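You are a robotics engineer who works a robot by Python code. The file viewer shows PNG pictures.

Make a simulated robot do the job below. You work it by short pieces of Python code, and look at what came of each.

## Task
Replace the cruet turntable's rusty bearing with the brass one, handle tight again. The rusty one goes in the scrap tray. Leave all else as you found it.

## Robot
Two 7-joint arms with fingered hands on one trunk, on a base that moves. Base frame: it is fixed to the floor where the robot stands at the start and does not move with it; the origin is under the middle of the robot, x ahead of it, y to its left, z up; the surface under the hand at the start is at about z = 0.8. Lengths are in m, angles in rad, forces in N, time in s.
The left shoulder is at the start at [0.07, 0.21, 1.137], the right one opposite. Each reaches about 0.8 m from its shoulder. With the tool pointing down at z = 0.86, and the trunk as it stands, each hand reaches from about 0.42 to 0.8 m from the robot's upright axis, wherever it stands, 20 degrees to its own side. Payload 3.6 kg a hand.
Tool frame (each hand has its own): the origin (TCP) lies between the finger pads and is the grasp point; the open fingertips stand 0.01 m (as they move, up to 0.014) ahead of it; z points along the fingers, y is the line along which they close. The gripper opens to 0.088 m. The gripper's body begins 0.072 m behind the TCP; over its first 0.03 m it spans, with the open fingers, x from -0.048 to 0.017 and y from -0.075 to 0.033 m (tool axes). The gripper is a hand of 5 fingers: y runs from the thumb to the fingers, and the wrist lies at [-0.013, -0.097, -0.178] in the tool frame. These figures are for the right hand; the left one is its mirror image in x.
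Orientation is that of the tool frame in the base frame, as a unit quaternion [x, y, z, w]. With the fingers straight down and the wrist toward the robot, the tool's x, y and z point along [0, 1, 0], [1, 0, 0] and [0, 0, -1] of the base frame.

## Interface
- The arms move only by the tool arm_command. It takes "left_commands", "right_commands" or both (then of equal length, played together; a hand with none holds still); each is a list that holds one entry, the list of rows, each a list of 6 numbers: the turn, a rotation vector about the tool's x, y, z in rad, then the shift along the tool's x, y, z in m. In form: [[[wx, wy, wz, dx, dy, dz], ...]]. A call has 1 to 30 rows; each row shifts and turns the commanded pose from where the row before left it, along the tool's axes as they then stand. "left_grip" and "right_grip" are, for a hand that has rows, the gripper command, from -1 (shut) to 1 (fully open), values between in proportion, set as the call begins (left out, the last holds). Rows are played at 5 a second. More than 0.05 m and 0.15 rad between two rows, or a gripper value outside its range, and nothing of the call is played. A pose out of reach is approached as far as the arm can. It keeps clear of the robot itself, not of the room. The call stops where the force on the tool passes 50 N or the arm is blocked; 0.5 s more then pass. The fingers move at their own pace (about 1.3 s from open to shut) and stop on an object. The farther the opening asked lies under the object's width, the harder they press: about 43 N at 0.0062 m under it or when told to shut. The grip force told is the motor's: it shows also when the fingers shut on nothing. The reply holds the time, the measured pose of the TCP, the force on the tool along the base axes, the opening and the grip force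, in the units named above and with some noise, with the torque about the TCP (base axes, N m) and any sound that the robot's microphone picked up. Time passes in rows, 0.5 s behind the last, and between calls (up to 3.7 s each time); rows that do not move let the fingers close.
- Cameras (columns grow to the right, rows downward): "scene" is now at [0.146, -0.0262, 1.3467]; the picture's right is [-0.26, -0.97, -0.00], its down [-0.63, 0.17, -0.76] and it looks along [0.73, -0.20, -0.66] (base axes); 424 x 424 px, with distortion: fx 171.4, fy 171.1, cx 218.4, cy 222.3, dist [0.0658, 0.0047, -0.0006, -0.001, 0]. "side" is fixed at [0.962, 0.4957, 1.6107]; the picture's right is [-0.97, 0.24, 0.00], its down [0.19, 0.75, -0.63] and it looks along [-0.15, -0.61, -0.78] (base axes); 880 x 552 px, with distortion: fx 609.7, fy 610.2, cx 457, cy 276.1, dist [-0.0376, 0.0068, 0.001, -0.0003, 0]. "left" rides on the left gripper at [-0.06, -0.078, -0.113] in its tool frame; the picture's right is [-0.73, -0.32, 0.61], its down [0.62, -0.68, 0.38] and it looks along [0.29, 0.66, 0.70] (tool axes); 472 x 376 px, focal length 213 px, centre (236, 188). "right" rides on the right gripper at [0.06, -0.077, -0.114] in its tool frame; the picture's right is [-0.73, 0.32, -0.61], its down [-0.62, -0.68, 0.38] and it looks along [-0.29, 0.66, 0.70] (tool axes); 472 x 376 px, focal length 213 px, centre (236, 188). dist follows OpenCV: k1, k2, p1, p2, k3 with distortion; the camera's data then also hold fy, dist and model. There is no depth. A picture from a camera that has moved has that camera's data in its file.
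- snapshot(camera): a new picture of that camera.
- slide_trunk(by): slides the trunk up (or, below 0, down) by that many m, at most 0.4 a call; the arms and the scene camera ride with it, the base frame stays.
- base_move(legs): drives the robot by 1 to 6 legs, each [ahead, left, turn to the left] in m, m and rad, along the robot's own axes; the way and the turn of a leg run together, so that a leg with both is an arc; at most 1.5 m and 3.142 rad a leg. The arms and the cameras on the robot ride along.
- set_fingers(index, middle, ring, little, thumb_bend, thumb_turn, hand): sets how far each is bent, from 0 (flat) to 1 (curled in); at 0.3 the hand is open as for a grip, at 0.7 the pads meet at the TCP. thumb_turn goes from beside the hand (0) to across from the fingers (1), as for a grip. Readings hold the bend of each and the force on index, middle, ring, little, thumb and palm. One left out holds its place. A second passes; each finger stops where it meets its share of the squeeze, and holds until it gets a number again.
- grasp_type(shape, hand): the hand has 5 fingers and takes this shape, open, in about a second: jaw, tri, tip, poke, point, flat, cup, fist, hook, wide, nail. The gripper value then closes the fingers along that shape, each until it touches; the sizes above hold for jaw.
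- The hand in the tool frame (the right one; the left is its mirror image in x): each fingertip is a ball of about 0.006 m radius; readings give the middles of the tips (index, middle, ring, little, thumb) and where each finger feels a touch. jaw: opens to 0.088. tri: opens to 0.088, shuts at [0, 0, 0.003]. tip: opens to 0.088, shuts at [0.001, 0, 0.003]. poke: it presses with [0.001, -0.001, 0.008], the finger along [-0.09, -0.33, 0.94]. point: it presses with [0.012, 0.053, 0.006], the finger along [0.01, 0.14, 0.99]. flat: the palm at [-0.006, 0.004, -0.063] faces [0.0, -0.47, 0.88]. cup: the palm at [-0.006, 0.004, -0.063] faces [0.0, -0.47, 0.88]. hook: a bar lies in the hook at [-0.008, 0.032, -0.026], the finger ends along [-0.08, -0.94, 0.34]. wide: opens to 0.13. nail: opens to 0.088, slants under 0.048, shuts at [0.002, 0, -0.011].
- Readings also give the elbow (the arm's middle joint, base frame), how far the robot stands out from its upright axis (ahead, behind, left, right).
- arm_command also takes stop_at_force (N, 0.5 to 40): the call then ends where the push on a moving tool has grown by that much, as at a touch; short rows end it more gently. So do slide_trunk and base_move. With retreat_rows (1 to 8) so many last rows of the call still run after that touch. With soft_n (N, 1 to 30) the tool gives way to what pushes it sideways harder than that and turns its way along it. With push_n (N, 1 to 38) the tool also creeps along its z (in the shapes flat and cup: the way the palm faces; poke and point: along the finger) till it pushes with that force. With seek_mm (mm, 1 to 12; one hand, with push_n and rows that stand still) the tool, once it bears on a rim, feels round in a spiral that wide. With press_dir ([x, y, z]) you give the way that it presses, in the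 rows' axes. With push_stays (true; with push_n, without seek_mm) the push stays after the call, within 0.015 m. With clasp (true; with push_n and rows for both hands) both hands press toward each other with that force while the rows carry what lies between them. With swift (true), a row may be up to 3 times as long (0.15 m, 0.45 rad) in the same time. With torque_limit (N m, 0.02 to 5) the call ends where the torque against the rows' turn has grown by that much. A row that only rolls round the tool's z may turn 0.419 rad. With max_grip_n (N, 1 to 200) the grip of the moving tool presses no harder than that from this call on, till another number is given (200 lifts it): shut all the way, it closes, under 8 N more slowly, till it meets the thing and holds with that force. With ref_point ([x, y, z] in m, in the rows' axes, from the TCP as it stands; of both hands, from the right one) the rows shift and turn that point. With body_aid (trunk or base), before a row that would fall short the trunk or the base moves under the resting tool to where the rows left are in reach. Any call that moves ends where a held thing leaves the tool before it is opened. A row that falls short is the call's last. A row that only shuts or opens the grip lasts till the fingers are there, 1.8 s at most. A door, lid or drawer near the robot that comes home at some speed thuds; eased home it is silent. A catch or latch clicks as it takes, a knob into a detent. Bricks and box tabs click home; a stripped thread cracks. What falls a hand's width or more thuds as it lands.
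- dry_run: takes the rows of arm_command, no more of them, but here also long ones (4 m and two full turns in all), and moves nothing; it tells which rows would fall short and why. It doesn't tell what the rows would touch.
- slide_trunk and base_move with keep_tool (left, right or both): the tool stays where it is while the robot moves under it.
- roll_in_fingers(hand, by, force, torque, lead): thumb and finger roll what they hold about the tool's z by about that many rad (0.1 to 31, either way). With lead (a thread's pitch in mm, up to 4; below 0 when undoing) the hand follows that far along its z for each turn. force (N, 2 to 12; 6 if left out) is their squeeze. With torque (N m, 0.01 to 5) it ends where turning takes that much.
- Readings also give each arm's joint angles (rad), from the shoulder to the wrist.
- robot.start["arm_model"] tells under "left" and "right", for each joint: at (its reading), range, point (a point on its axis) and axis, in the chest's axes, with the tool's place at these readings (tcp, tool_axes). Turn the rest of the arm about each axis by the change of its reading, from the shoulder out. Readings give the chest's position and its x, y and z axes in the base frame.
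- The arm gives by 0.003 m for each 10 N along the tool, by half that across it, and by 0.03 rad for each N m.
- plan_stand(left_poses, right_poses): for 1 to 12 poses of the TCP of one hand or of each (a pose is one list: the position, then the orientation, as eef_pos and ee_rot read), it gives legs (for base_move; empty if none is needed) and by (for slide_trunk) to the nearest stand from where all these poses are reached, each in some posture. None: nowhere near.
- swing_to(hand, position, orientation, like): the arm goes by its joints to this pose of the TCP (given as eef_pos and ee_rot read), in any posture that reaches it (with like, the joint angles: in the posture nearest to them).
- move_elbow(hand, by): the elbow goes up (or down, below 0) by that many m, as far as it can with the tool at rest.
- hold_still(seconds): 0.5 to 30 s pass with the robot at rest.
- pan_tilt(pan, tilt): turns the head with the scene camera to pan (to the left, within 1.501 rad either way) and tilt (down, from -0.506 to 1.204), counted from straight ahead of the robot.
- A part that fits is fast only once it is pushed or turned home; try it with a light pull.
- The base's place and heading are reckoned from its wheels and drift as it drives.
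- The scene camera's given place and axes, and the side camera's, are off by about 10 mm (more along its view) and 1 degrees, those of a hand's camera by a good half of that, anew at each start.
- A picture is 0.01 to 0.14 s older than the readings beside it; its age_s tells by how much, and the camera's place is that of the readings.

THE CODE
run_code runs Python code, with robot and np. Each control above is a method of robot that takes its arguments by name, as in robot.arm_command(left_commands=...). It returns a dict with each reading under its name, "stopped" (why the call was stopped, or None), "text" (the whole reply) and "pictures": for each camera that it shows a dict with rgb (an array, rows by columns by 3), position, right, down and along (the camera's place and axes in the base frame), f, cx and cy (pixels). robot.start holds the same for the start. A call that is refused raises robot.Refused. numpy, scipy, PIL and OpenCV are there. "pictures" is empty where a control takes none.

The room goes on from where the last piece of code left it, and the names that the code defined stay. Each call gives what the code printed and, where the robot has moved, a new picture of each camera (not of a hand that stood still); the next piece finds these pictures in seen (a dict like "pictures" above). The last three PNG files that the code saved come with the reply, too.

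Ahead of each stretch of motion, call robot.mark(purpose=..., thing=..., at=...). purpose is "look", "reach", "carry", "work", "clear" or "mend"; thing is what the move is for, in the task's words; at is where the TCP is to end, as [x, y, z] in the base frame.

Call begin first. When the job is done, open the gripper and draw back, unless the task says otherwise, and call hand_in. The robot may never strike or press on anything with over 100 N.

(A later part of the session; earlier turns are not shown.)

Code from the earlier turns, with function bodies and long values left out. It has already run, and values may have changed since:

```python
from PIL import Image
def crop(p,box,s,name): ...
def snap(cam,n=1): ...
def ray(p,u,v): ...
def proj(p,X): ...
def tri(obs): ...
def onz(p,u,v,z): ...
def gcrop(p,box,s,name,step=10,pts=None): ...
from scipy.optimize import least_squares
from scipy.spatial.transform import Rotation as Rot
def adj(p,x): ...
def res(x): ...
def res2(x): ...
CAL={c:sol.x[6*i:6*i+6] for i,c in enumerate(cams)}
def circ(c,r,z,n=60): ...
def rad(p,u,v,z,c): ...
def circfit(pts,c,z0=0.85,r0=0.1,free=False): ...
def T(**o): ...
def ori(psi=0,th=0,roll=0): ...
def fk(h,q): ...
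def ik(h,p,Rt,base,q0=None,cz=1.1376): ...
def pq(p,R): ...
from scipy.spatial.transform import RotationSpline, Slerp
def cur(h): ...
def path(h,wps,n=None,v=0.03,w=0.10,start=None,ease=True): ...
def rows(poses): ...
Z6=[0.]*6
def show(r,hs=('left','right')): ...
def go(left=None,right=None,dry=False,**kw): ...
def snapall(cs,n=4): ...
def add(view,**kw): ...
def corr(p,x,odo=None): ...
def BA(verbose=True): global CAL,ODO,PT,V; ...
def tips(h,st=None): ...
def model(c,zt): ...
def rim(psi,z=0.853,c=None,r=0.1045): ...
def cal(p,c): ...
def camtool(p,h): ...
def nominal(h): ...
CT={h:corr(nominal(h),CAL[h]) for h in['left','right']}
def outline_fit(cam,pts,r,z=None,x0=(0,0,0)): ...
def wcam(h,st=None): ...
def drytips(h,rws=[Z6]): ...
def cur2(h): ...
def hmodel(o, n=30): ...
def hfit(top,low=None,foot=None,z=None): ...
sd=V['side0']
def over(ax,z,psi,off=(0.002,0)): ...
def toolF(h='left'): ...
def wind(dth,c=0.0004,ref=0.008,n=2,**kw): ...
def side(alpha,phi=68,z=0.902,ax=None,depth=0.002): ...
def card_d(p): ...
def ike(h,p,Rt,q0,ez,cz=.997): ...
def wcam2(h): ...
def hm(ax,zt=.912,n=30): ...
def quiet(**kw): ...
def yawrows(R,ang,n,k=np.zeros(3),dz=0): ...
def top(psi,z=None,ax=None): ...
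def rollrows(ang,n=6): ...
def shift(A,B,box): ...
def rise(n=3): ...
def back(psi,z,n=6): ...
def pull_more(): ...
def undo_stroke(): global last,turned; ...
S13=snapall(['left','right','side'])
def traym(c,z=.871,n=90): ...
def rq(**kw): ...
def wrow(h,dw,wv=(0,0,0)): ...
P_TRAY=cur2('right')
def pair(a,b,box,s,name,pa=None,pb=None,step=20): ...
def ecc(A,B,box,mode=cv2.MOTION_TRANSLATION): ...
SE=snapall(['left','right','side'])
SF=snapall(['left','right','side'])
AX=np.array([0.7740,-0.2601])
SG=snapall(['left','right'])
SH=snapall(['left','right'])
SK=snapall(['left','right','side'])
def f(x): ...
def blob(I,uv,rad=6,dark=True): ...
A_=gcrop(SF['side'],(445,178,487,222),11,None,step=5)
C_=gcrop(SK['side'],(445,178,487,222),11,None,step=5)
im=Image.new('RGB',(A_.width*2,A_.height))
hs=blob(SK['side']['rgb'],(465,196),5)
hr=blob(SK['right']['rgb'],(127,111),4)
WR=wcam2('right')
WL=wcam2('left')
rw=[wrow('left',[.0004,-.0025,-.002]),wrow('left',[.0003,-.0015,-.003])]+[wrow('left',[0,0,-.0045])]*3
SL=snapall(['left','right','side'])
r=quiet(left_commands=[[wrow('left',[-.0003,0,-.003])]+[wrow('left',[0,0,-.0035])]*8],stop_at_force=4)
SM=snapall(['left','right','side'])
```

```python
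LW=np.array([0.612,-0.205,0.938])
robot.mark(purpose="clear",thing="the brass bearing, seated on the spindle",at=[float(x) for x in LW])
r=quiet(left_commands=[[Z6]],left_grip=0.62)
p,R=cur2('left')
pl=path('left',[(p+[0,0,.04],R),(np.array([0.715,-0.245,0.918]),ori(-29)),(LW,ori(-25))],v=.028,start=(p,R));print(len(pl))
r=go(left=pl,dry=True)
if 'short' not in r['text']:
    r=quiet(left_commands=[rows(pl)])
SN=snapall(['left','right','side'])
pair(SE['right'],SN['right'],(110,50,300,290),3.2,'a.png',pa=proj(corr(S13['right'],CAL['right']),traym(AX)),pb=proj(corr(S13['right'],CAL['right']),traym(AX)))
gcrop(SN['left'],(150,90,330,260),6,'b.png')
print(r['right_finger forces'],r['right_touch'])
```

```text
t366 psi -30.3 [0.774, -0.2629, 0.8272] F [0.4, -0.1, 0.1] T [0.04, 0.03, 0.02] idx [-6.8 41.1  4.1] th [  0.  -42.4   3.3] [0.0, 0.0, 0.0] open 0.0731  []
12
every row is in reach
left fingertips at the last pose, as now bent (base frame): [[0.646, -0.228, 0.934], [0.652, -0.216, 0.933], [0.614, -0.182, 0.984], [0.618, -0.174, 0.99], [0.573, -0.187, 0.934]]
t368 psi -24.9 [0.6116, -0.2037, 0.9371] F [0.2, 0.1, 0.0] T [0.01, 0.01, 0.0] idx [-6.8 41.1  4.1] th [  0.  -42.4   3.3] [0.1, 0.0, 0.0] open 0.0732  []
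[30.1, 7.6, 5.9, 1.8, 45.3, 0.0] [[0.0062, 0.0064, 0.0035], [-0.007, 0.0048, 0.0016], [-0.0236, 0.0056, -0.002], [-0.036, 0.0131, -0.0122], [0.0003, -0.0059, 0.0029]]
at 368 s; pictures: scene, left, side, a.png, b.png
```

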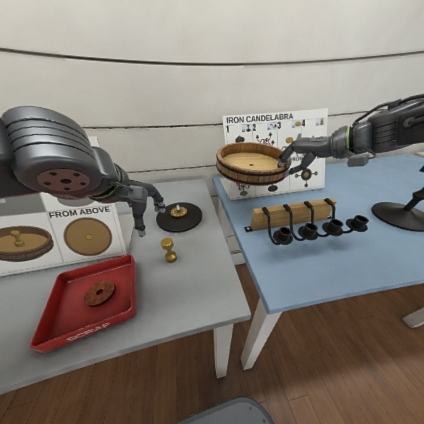

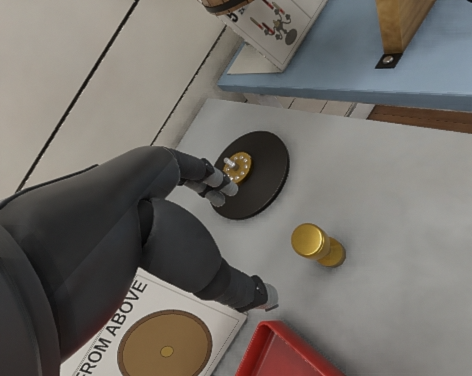

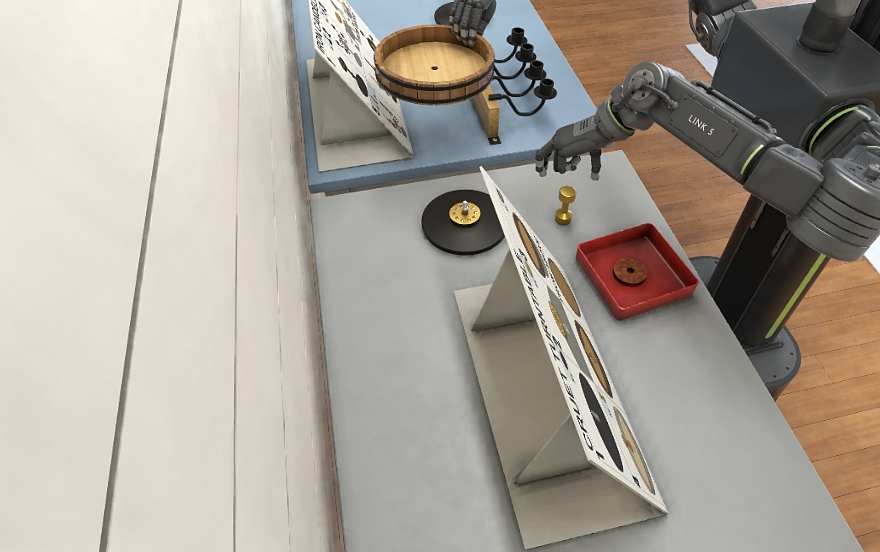

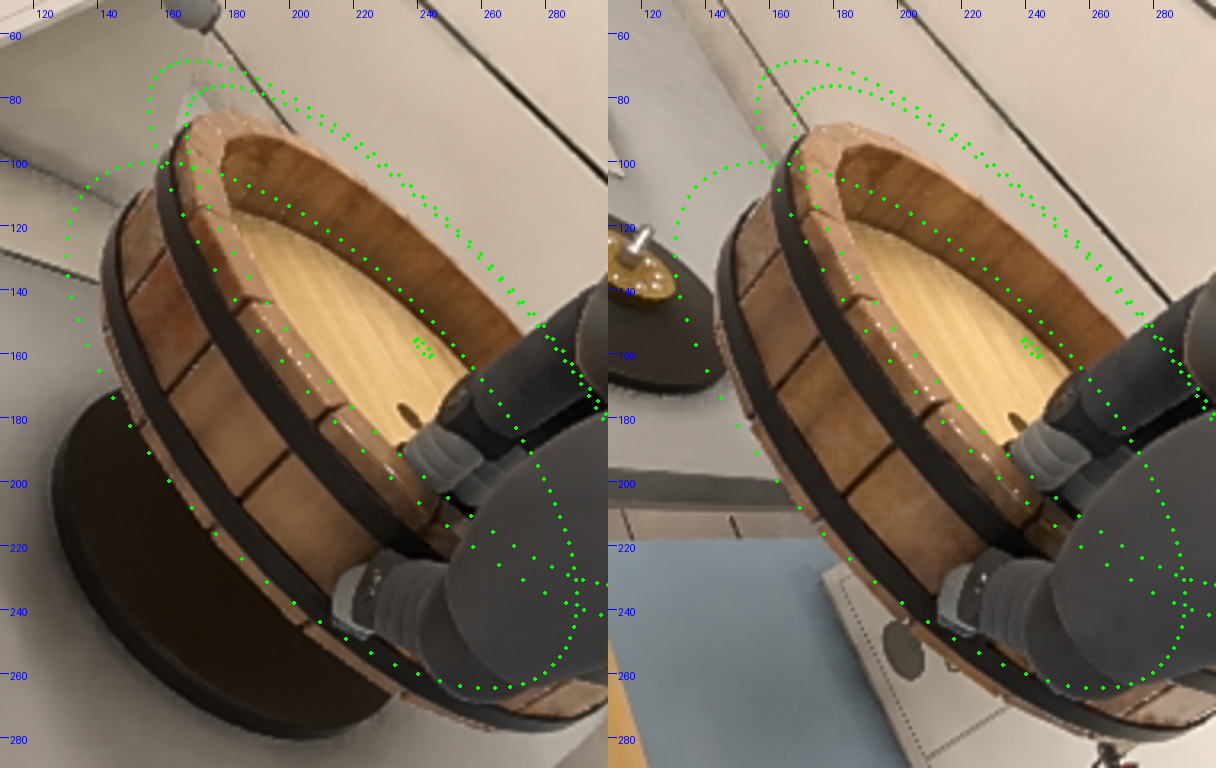

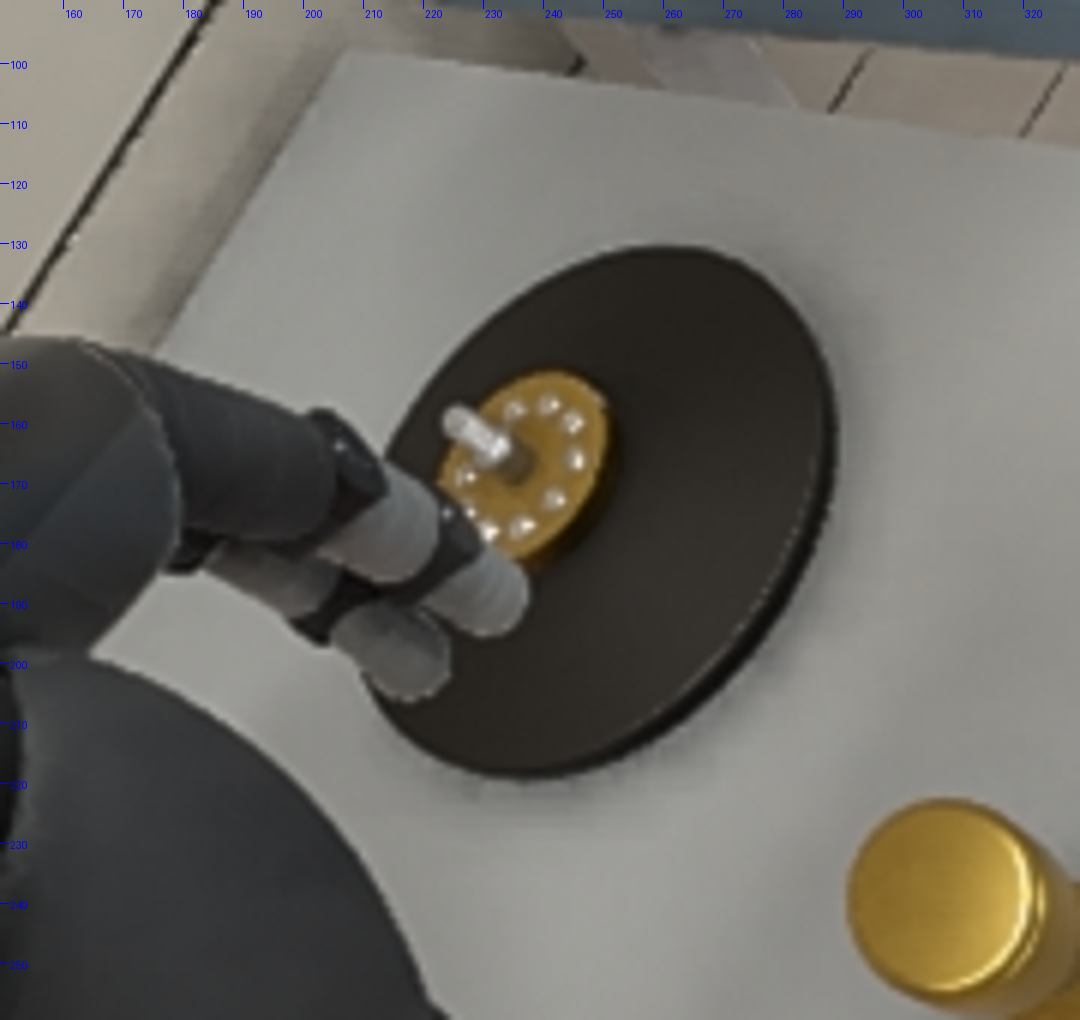

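```python
gcrop(SN['right'],(135,80,335,290),5.5,'a.png')
gcrop(SN['side'],(365,15,505,115),8,'b.png')
gcrop(S13['right'],(120,60,320,280),5,'c.png')
```

```text
at 368 s; pictures: a.png, b.png, c.png
```

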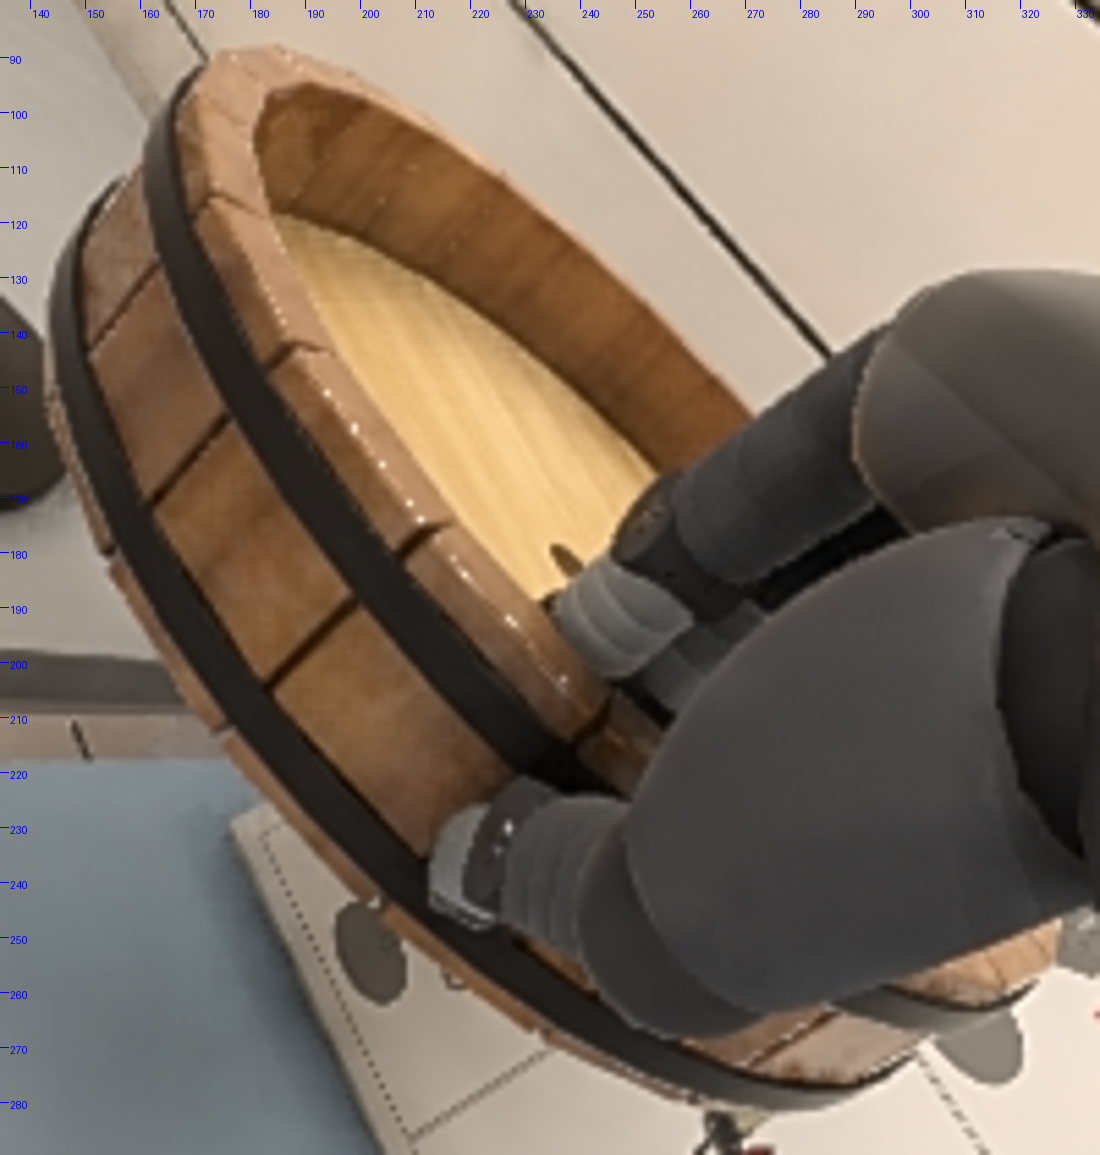

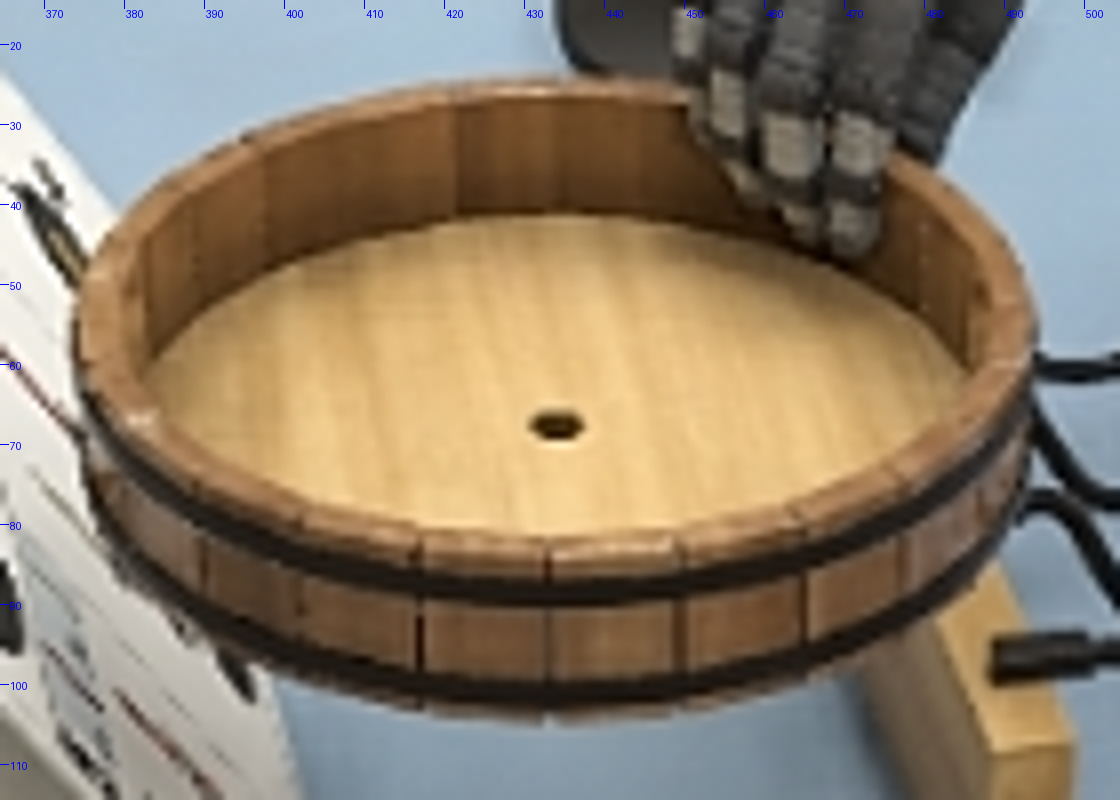

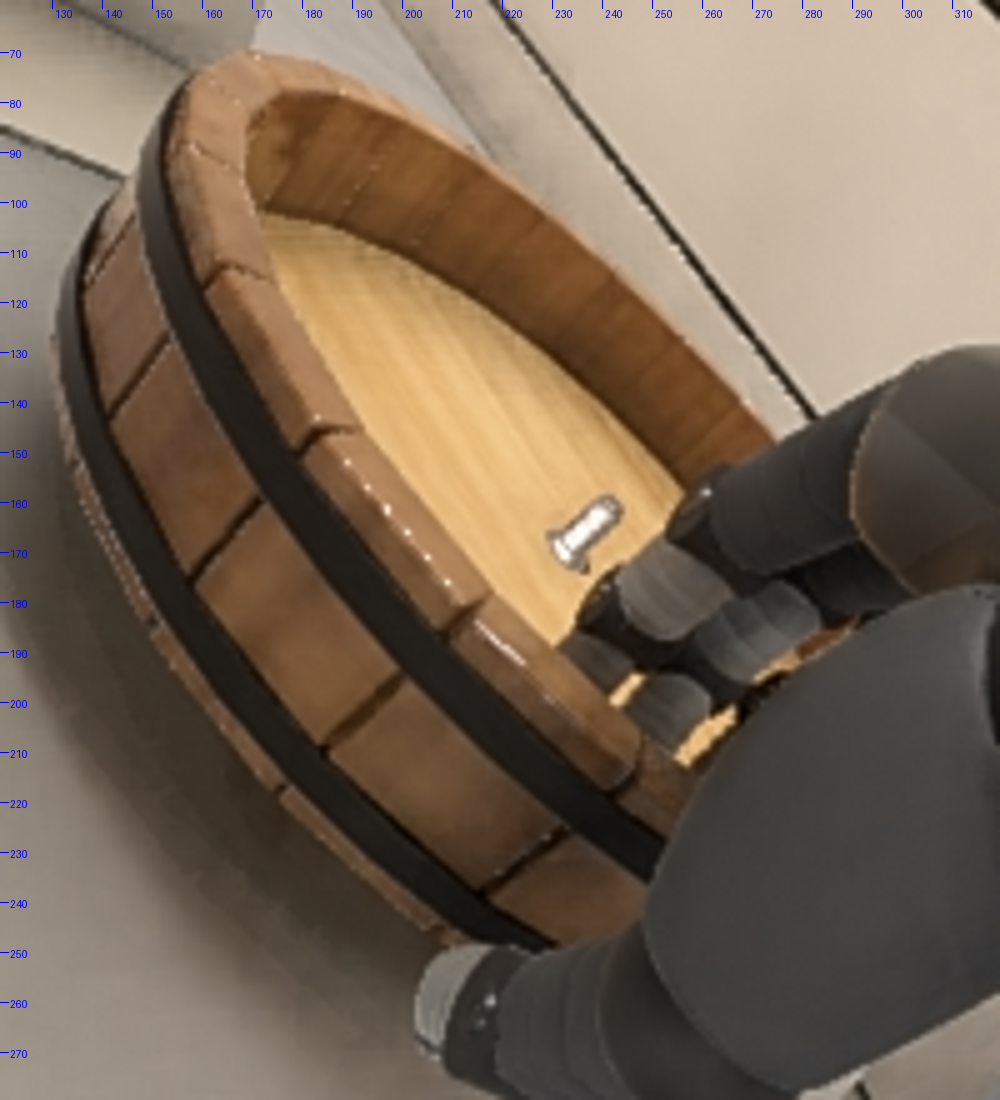

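```python
def toolcam(h,p,R):
    q=dict(CT[h]);q['position']=p+R@CT[h]['position']
    for a in['right','down','along']: q[a]=R@CT[h][a]
    return q
W0=toolcam('right',*P_TRAY);ctr=np.array([0.7740,-0.2612,0.841])
def cdist(cam,uv,c,n,r_):
    e1=np.cross(n,[0,1,0]);e1/=np.linalg.norm(e1);e2=np.cross(n,e1);a=np.linspace(0,2*np.pi,1440)
    Q=proj(cam,c+r_*(np.outer(np.cos(a),e1)+np.outer(np.sin(a),e2)));d=np.linalg.norm(Q-uv,axis=1);i=min(d.argmin(),1438)
    t=Q[i+1]-Q[i];t/=np.linalg.norm(t);return t[0]*(uv[1]-Q[i,1])-t[1]*(uv[0]-Q[i,0])
def trayfit(obs_,x0,free_dims=False):
    def f(x):
        n=np.array([x[3],x[4],1.]);n/=np.linalg.norm(n);c=x[:3];r=[]
        for cam,kind,uvs in obs_:
            for uv in uvs:
                uv=np.array(uv,float)
                if kind=='hole': r+=list(proj(cam,c)[0]-uv)
                else:
                    h,r_={'in':(.0305,.0995),'floor':(0,.0995),'bot':(-.010,.1085)}[kind];r.append(cdist(cam,uv,c+h*n,n,r_))
        return np.array(r)
    s=least_squares(f,x0,x_scale=[.001,.001,.001,.01,.01],diff_step=None,loss='soft_l1');return s.x,np.round(s.fun,1)
x0,res0=trayfit([(W0,'hole',[(233,169.7)]),(W0,'in',[(173,115.3),(191.5,145),(216.5,179),(200,84.3),(240,116),(180,77.3),(168.5,92),(270,144.5)]),(W0,'floor',[(200,110),(240,142),(178,102.5)]),(W0,'bot',[(132,145),(149,185),(174.5,218),(200,242.5)])],np.r_[ctr,0,0])
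print(x0,np.degrees(x0[3:]),res0)
pN,RN=cur2('right');WN=toolcam('right',pN,RN)
xN,resN=trayfit([(WN,'hole',[(237.8,182.3)]),(WN,'in',[(181,118),(194.5,143.3),(215.8,174.8),(190,94.8),(220,107.7),(250,134),(180.5,104),(270,154)]),(WN,'floor',[(200,122.5),(240,153.3),(188,119)]),(WN,'bot',[(143,150),(153.5,181),(173.5,213),(201.5,244),(231,267.5),(260,279.7)])],np.r_[pN+[.083,.065,-.012],0,0])
print(xN,np.degrees(xN[3:]),resN)
xS,resS=trayfit([(sd,'hole',[(433.8,67.5)]),(sd,'in',[(433,26.3),(400,31),(380,53),(390,70.5),(417,80),(450,80.5),(478,71),(488,54)]),(sd,'floor',[(433,41.2),(400,47.5),(386,56),(479,52.5)]),(sd,'bot',[(433,105.3),(417,103.5),(450,104),(395,98)])],xN)
print(xS,np.degrees(xS[3:]),resS)
```

```text
[ 0.7732 -0.2619  0.839   0.0073 -0.0133] [ 0.4203 -0.7627] [-1.1  0.1  1.2 -0.5  0.6 -0.3 -2.1  0.8 -0.3  0.2  0.8 -0.3 -0.1 -0.1 -0.1 -0.5  0.2]
[ 0.7672 -0.5094  0.9706 -0.0336 -0.0441] [-1.9274 -2.5263] [-0.  -0.1  1.4 -0.   0.4  0.4  0.7 -0.3 -0.2  0.4  0.4 -1.2 -0.6  0.2 -0.4 -0.7 -0.7  0.3  0.4]
[ 0.77   -0.4958  0.9781 -0.0376 -0.0258] [-2.1526 -1.4772] [ 0.3 -0.1 -0.3  0.9 -0.9 -0.  -0.4 -0.1  0.4 -0.6 -0.4 -0.3  0.3  1.   0.2 -0.3  0.   0.8]
at 368 s; pictures: scene, side
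```

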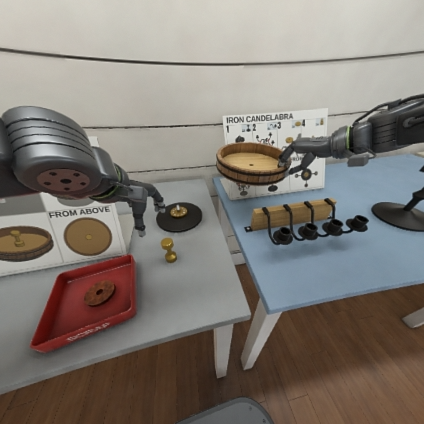

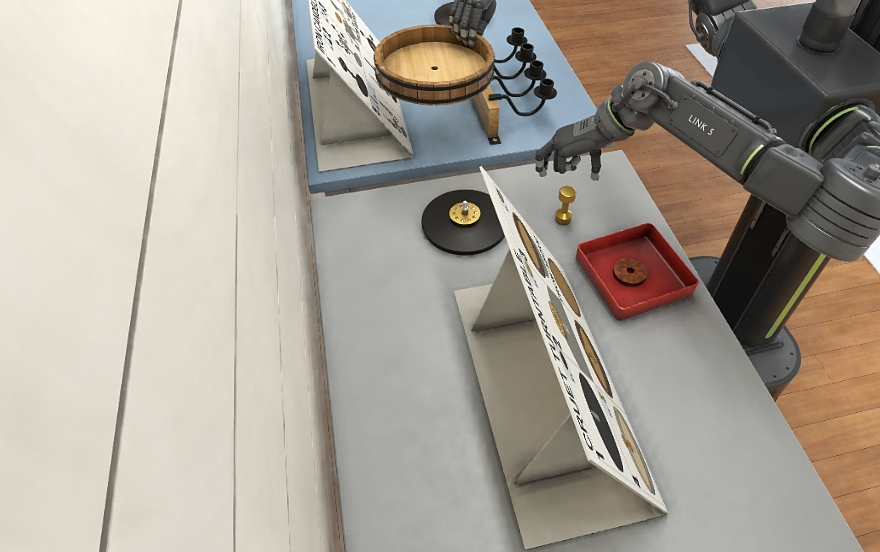

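```python
n=np.array([-0.039,-0.029,1]);n/=np.linalg.norm(n)
Q=Rot.from_rotvec(np.cross(n,[0,0,1])).as_matrix();RT=Q@RN
hole_t=RN.T@(xN[:3]-pN);print(hole_t)
def tray_pose(z,xy=x0[:2]): return (np.r_[xy,z]-RT@hole_t,RT)
pT,_=tray_pose(x0[2]+.036);print(pT,tray_pose(x0[2])[0])
robot.mark(purpose="carry",thing="the wooden tray, back onto the spindle",at=[float(x) for x in tray_pose(x0[2])[0]])
wps=[(pT+[-.004,-.13,.066],Slerp([0,1],Rot.from_matrix([RN,RT]))(.5).as_matrix()),(pT+[0,-.04,.028],RT),(pT,RT)]
pr=path('right',wps,v=.02,start=(pN,RN));print(len(pr))
r=go(right=pr+[tray_pose(x0[2]-.003)],dry=True)
if 'short' not in r['text']:
    r=rq(right_commands=[rows(pr)+[Z6,Z6]]);print(r['right_joint angles'])
SO=snapall(['left','right','side'])
pair(SN['left'],SO['left'],(190,120,260,190),8.5,'a.png',step=10)
pair(SN['side'],SO['side'],(445,175,485,220),14,'b.png',step=5)
pair(SN['right'],SO['right'],(110,50,300,290),3.2,'c.png')
```

```text
[-0.014   0.0905  0.0532]
[ 0.6862 -0.3208  0.8886] [ 0.6862 -0.3208  0.8526]
18
every row is in reach
right fingertips at the last pose, as now bent (base frame): [[0.69, -0.311, 0.848], [0.698, -0.321, 0.849], [0.708, -0.333, 0.852], [0.718, -0.34, 0.865], [0.681, -0.325, 0.844]]
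t373 [0.6882, -0.3213, 0.8867] [41.4 23.1  0.2] F(rad,tan,up) [ 0.1  0.2 -4.8] T [0.06 0.48 0.01] [30.2, 7.3, 5.9, 1.9, 44.7, 0.1] open 0.0025 43.1 
[-0.908, 2.492, 0.761, 1.934, 0.621, -0.216, 1.471]
at 373 s; pictures: scene, right, side, a.png, b.png, c.png
```

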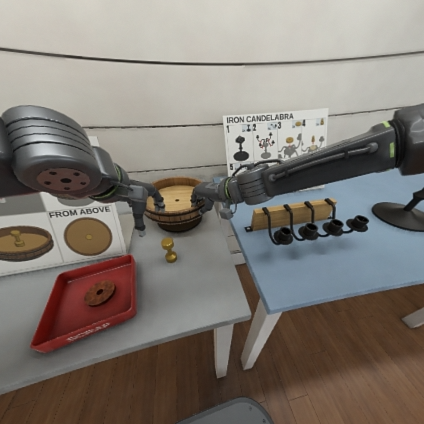

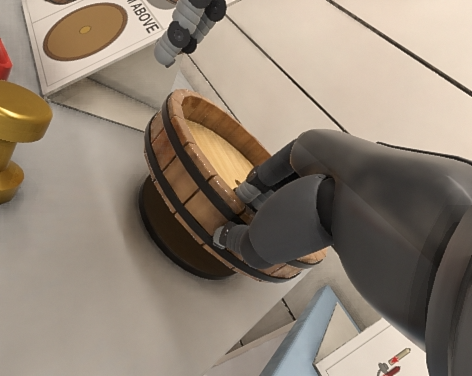

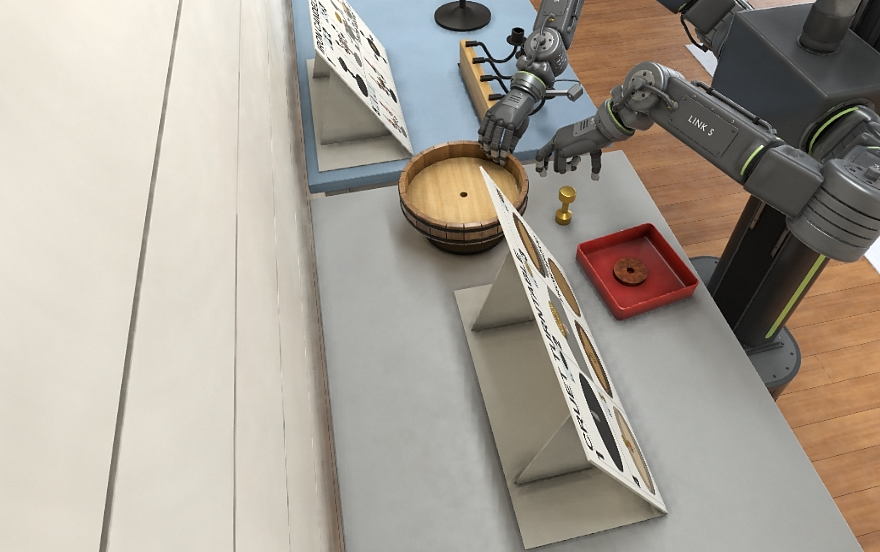

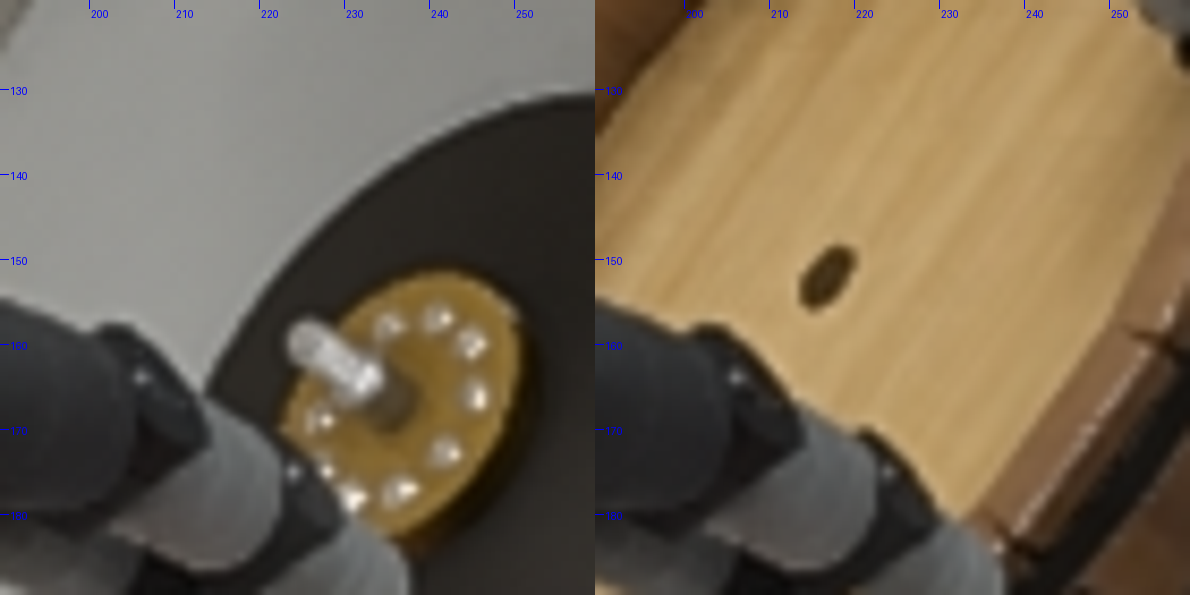

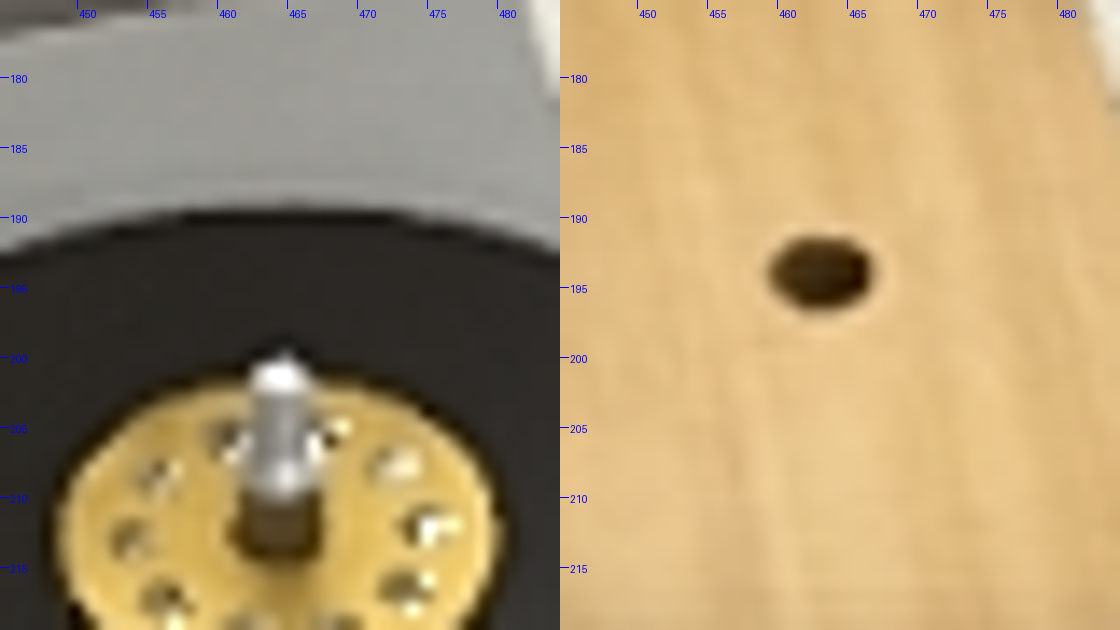

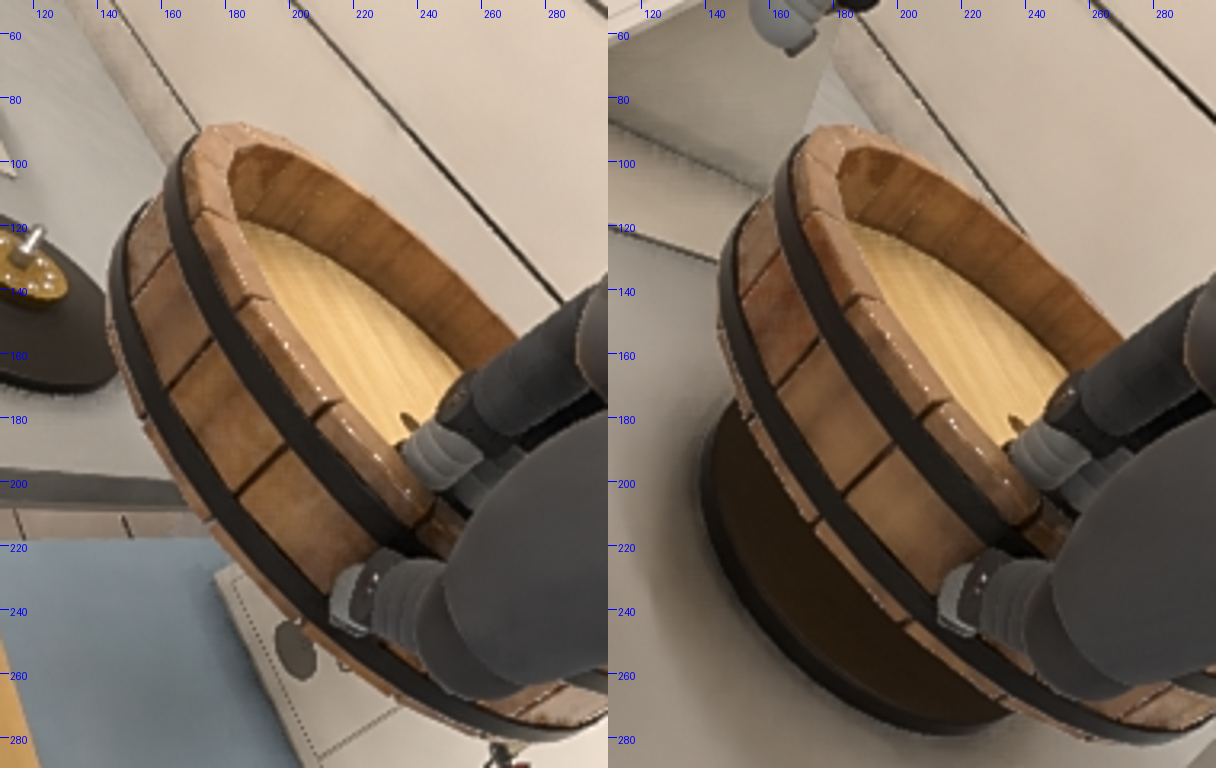

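```python
WL=wcam2('left')
print('cam shift',ecc(SN['left']['rgb'],SO['left']['rgb'],(285,215,355,275)),ecc(SN['left']['rgb'],SO['left']['rgb'],(230,30,290,66)))
hl=blob(SO['left']['rgb'],(217,152),7);hs=blob(SO['side']['rgb'],(463,194),6);print(hl,hs)
H=tri([(WL,*hl),(sd,*hs)]);print('hole',H)
print('tip',tri([(WL,225.5,159.5),(sd,464.5,201.3)]),'brg',tri([(WL,235.3,166.5),(sd,464.3,212.2)]))
```

```text
Traceback (most recent call last):
  File "code69", line 3, in <module>
    print('cam shift',ecc(SN['left']['rgb'],SO['left']['rgb'],(285,215,355,275)),ecc(SN['left']['rgb'],SO['left']['rgb'],(230,30,290,66)))
                                                                                 ~~~^^^^^^^^^^^^^^^^^^^^^^^^^^^^^^^^^^^^^^^^^^^^^^^^^^^^^
  File "code51", line 6, in ecc
    cc,W=cv2.findTransformECC(g(A)[y0:y1,x0:x1],g(B),W,mode,(3,80,1e-6),None,1);return np.round(W[:,2]-[x0,y0],2),round(cc,3)
         ~~~~~~~~~~~~~~~~~~~~^^^^^^^^^^^^^^^^^^^^^^^^^^^^^^^^^^^^^^^^^^^^^^^^^^
cv2.error: OpenCV(4.12.0) /io/opencv/modules/video/src/ecc.cpp:589: error: (-7:Iterations do not converge) The algorithm stopped before its convergence. The correlation is going to be minimized. Images may be uncorrelated or non-overlapped in function 'findTransformECC'
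at 373 s; pictures: scene, side
```

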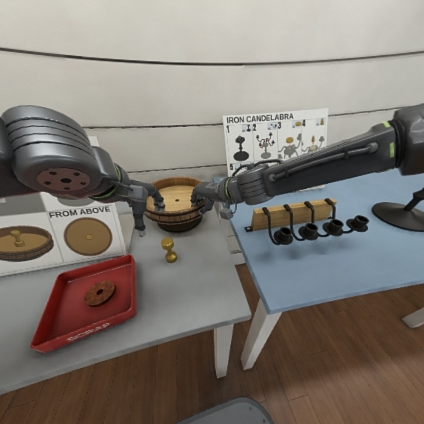

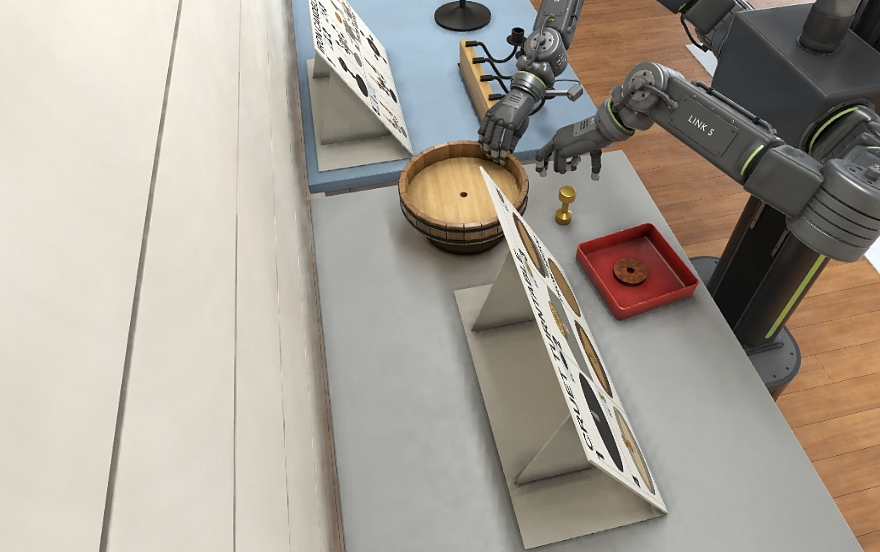

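```python
print('cam shift',ecc(SN['left']['rgb'],SO['left']['rgb'],(305,215,355,275)))
hl=blob(SO['left']['rgb'],(217,152),7);hs=blob(SO['side']['rgb'],(463,194),6);print(hl,hs)
H=tri([(WL,*hl),(sd,*hs)]);print('hole',H)
print('tip',tri([(WL,225.5,159.5),(sd,464.5,201.3)]),'brg',tri([(WL,235.3,166.5),(sd,464.3,212.2)]))
```

```text
cam shift (array([ 0.34, -0.4 ]), 0.992)
[216.7719 152.1541] [463.1529 194.0244]
hole (array([ 0.7764, -0.2621,  0.8728]), [0.0014, 0.0014])
tip (array([ 0.774 , -0.2612,  0.8546]), [0.0007, 0.0007]) brg (array([ 0.7751, -0.2609,  0.829 ]), [0.0016, 0.0016])
at 373 s; pictures: none, as the robot has not moved
```

```python
rw=[wrow('right',[-.0012,.0003,-.002]),wrow('right',[-.0008,.0002,-.004])]+[wrow('right',[0,0,-.004])]*3
r=rq(right_commands=[rw+[Z6,Z6]],stop_at_force=2.0)
SP=snapall(['left','right','side'])
gcrop(SP['left'],(205,140,250,185),13,'a.png',step=5)
gcrop(SP['side'],(445,180,485,220),14,'b.png',step=5)
```

```text
t374 [0.6856, -0.321, 0.868] [41.4 23.1  0.2] F(rad,tan,up) [-0.1  0.2 -4.6] T [0.04 0.49 0.02] [30.5, 7.2, 5.4, 2.5, 45.2, 0.1] open 0.0025 43.1
at 374 s; pictures: scene, right, side, a.png, b.png
```

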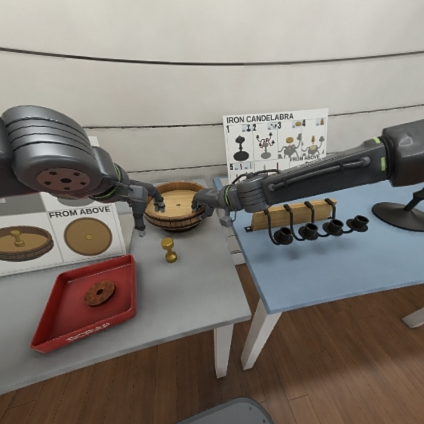

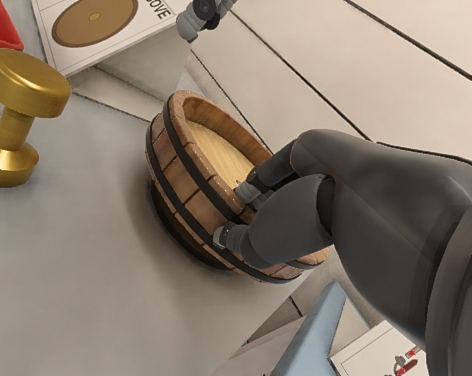

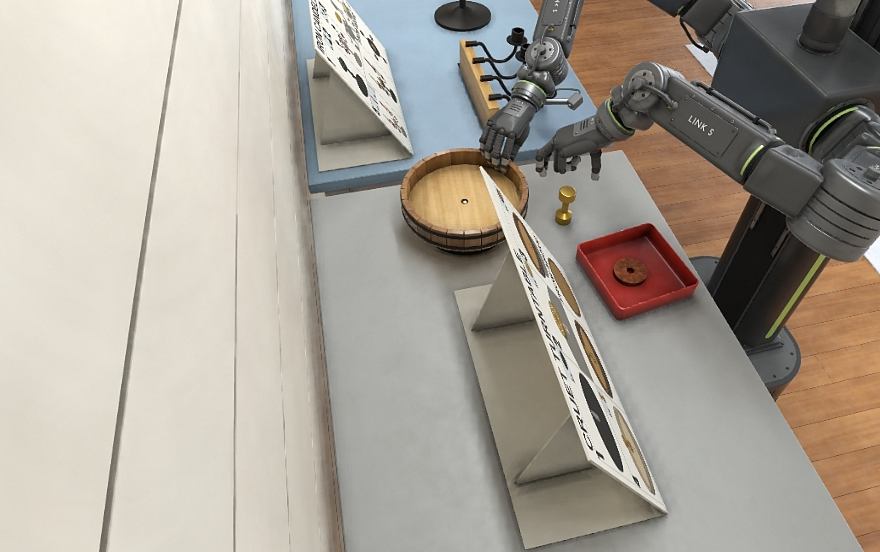

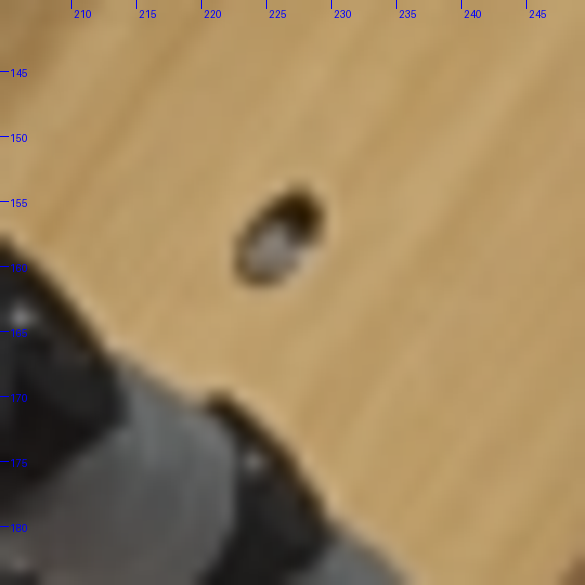

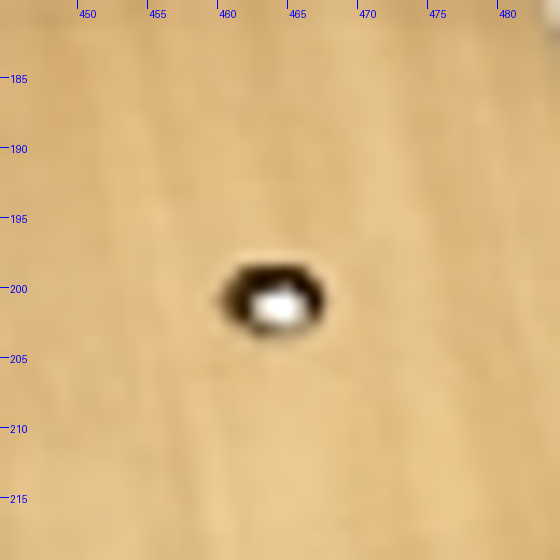

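```python
rw=[wrow('right',[-.0005,.0012,-.001])]+[wrow('right',[0,0,-.003])]*6
r=rq(right_commands=[rw+[Z6,Z6]],stop_at_force=2.5);print(cur2('right')[0])
SQ=snapall(['left','right','side'])
pair(S13['side'],SQ['side'],(395,140,540,270),4,'a.png')
pair(S13['side'],SQ['side'],(445,185,485,225),13,'b.png',step=5)
```

```text
t376 [0.6838, -0.3181, 0.8542] [41.5 23.1  0.3] F(rad,tan,up) [ 2.3  1.1 -5.3] T [0.03 0.51 0.03] [30.2, 7.7, 5.9, 2.7, 43.5, 0.1] open 0.0025 43.4 stopped in row 8 (right hand): the force on the tool changed by as much as was asked; the commanded pose now lies on the row's line, as far along as the tool got
[ 0.6841 -0.3201  0.8541]
at 376 s; pictures: scene, right, side, a.png, b.png
```

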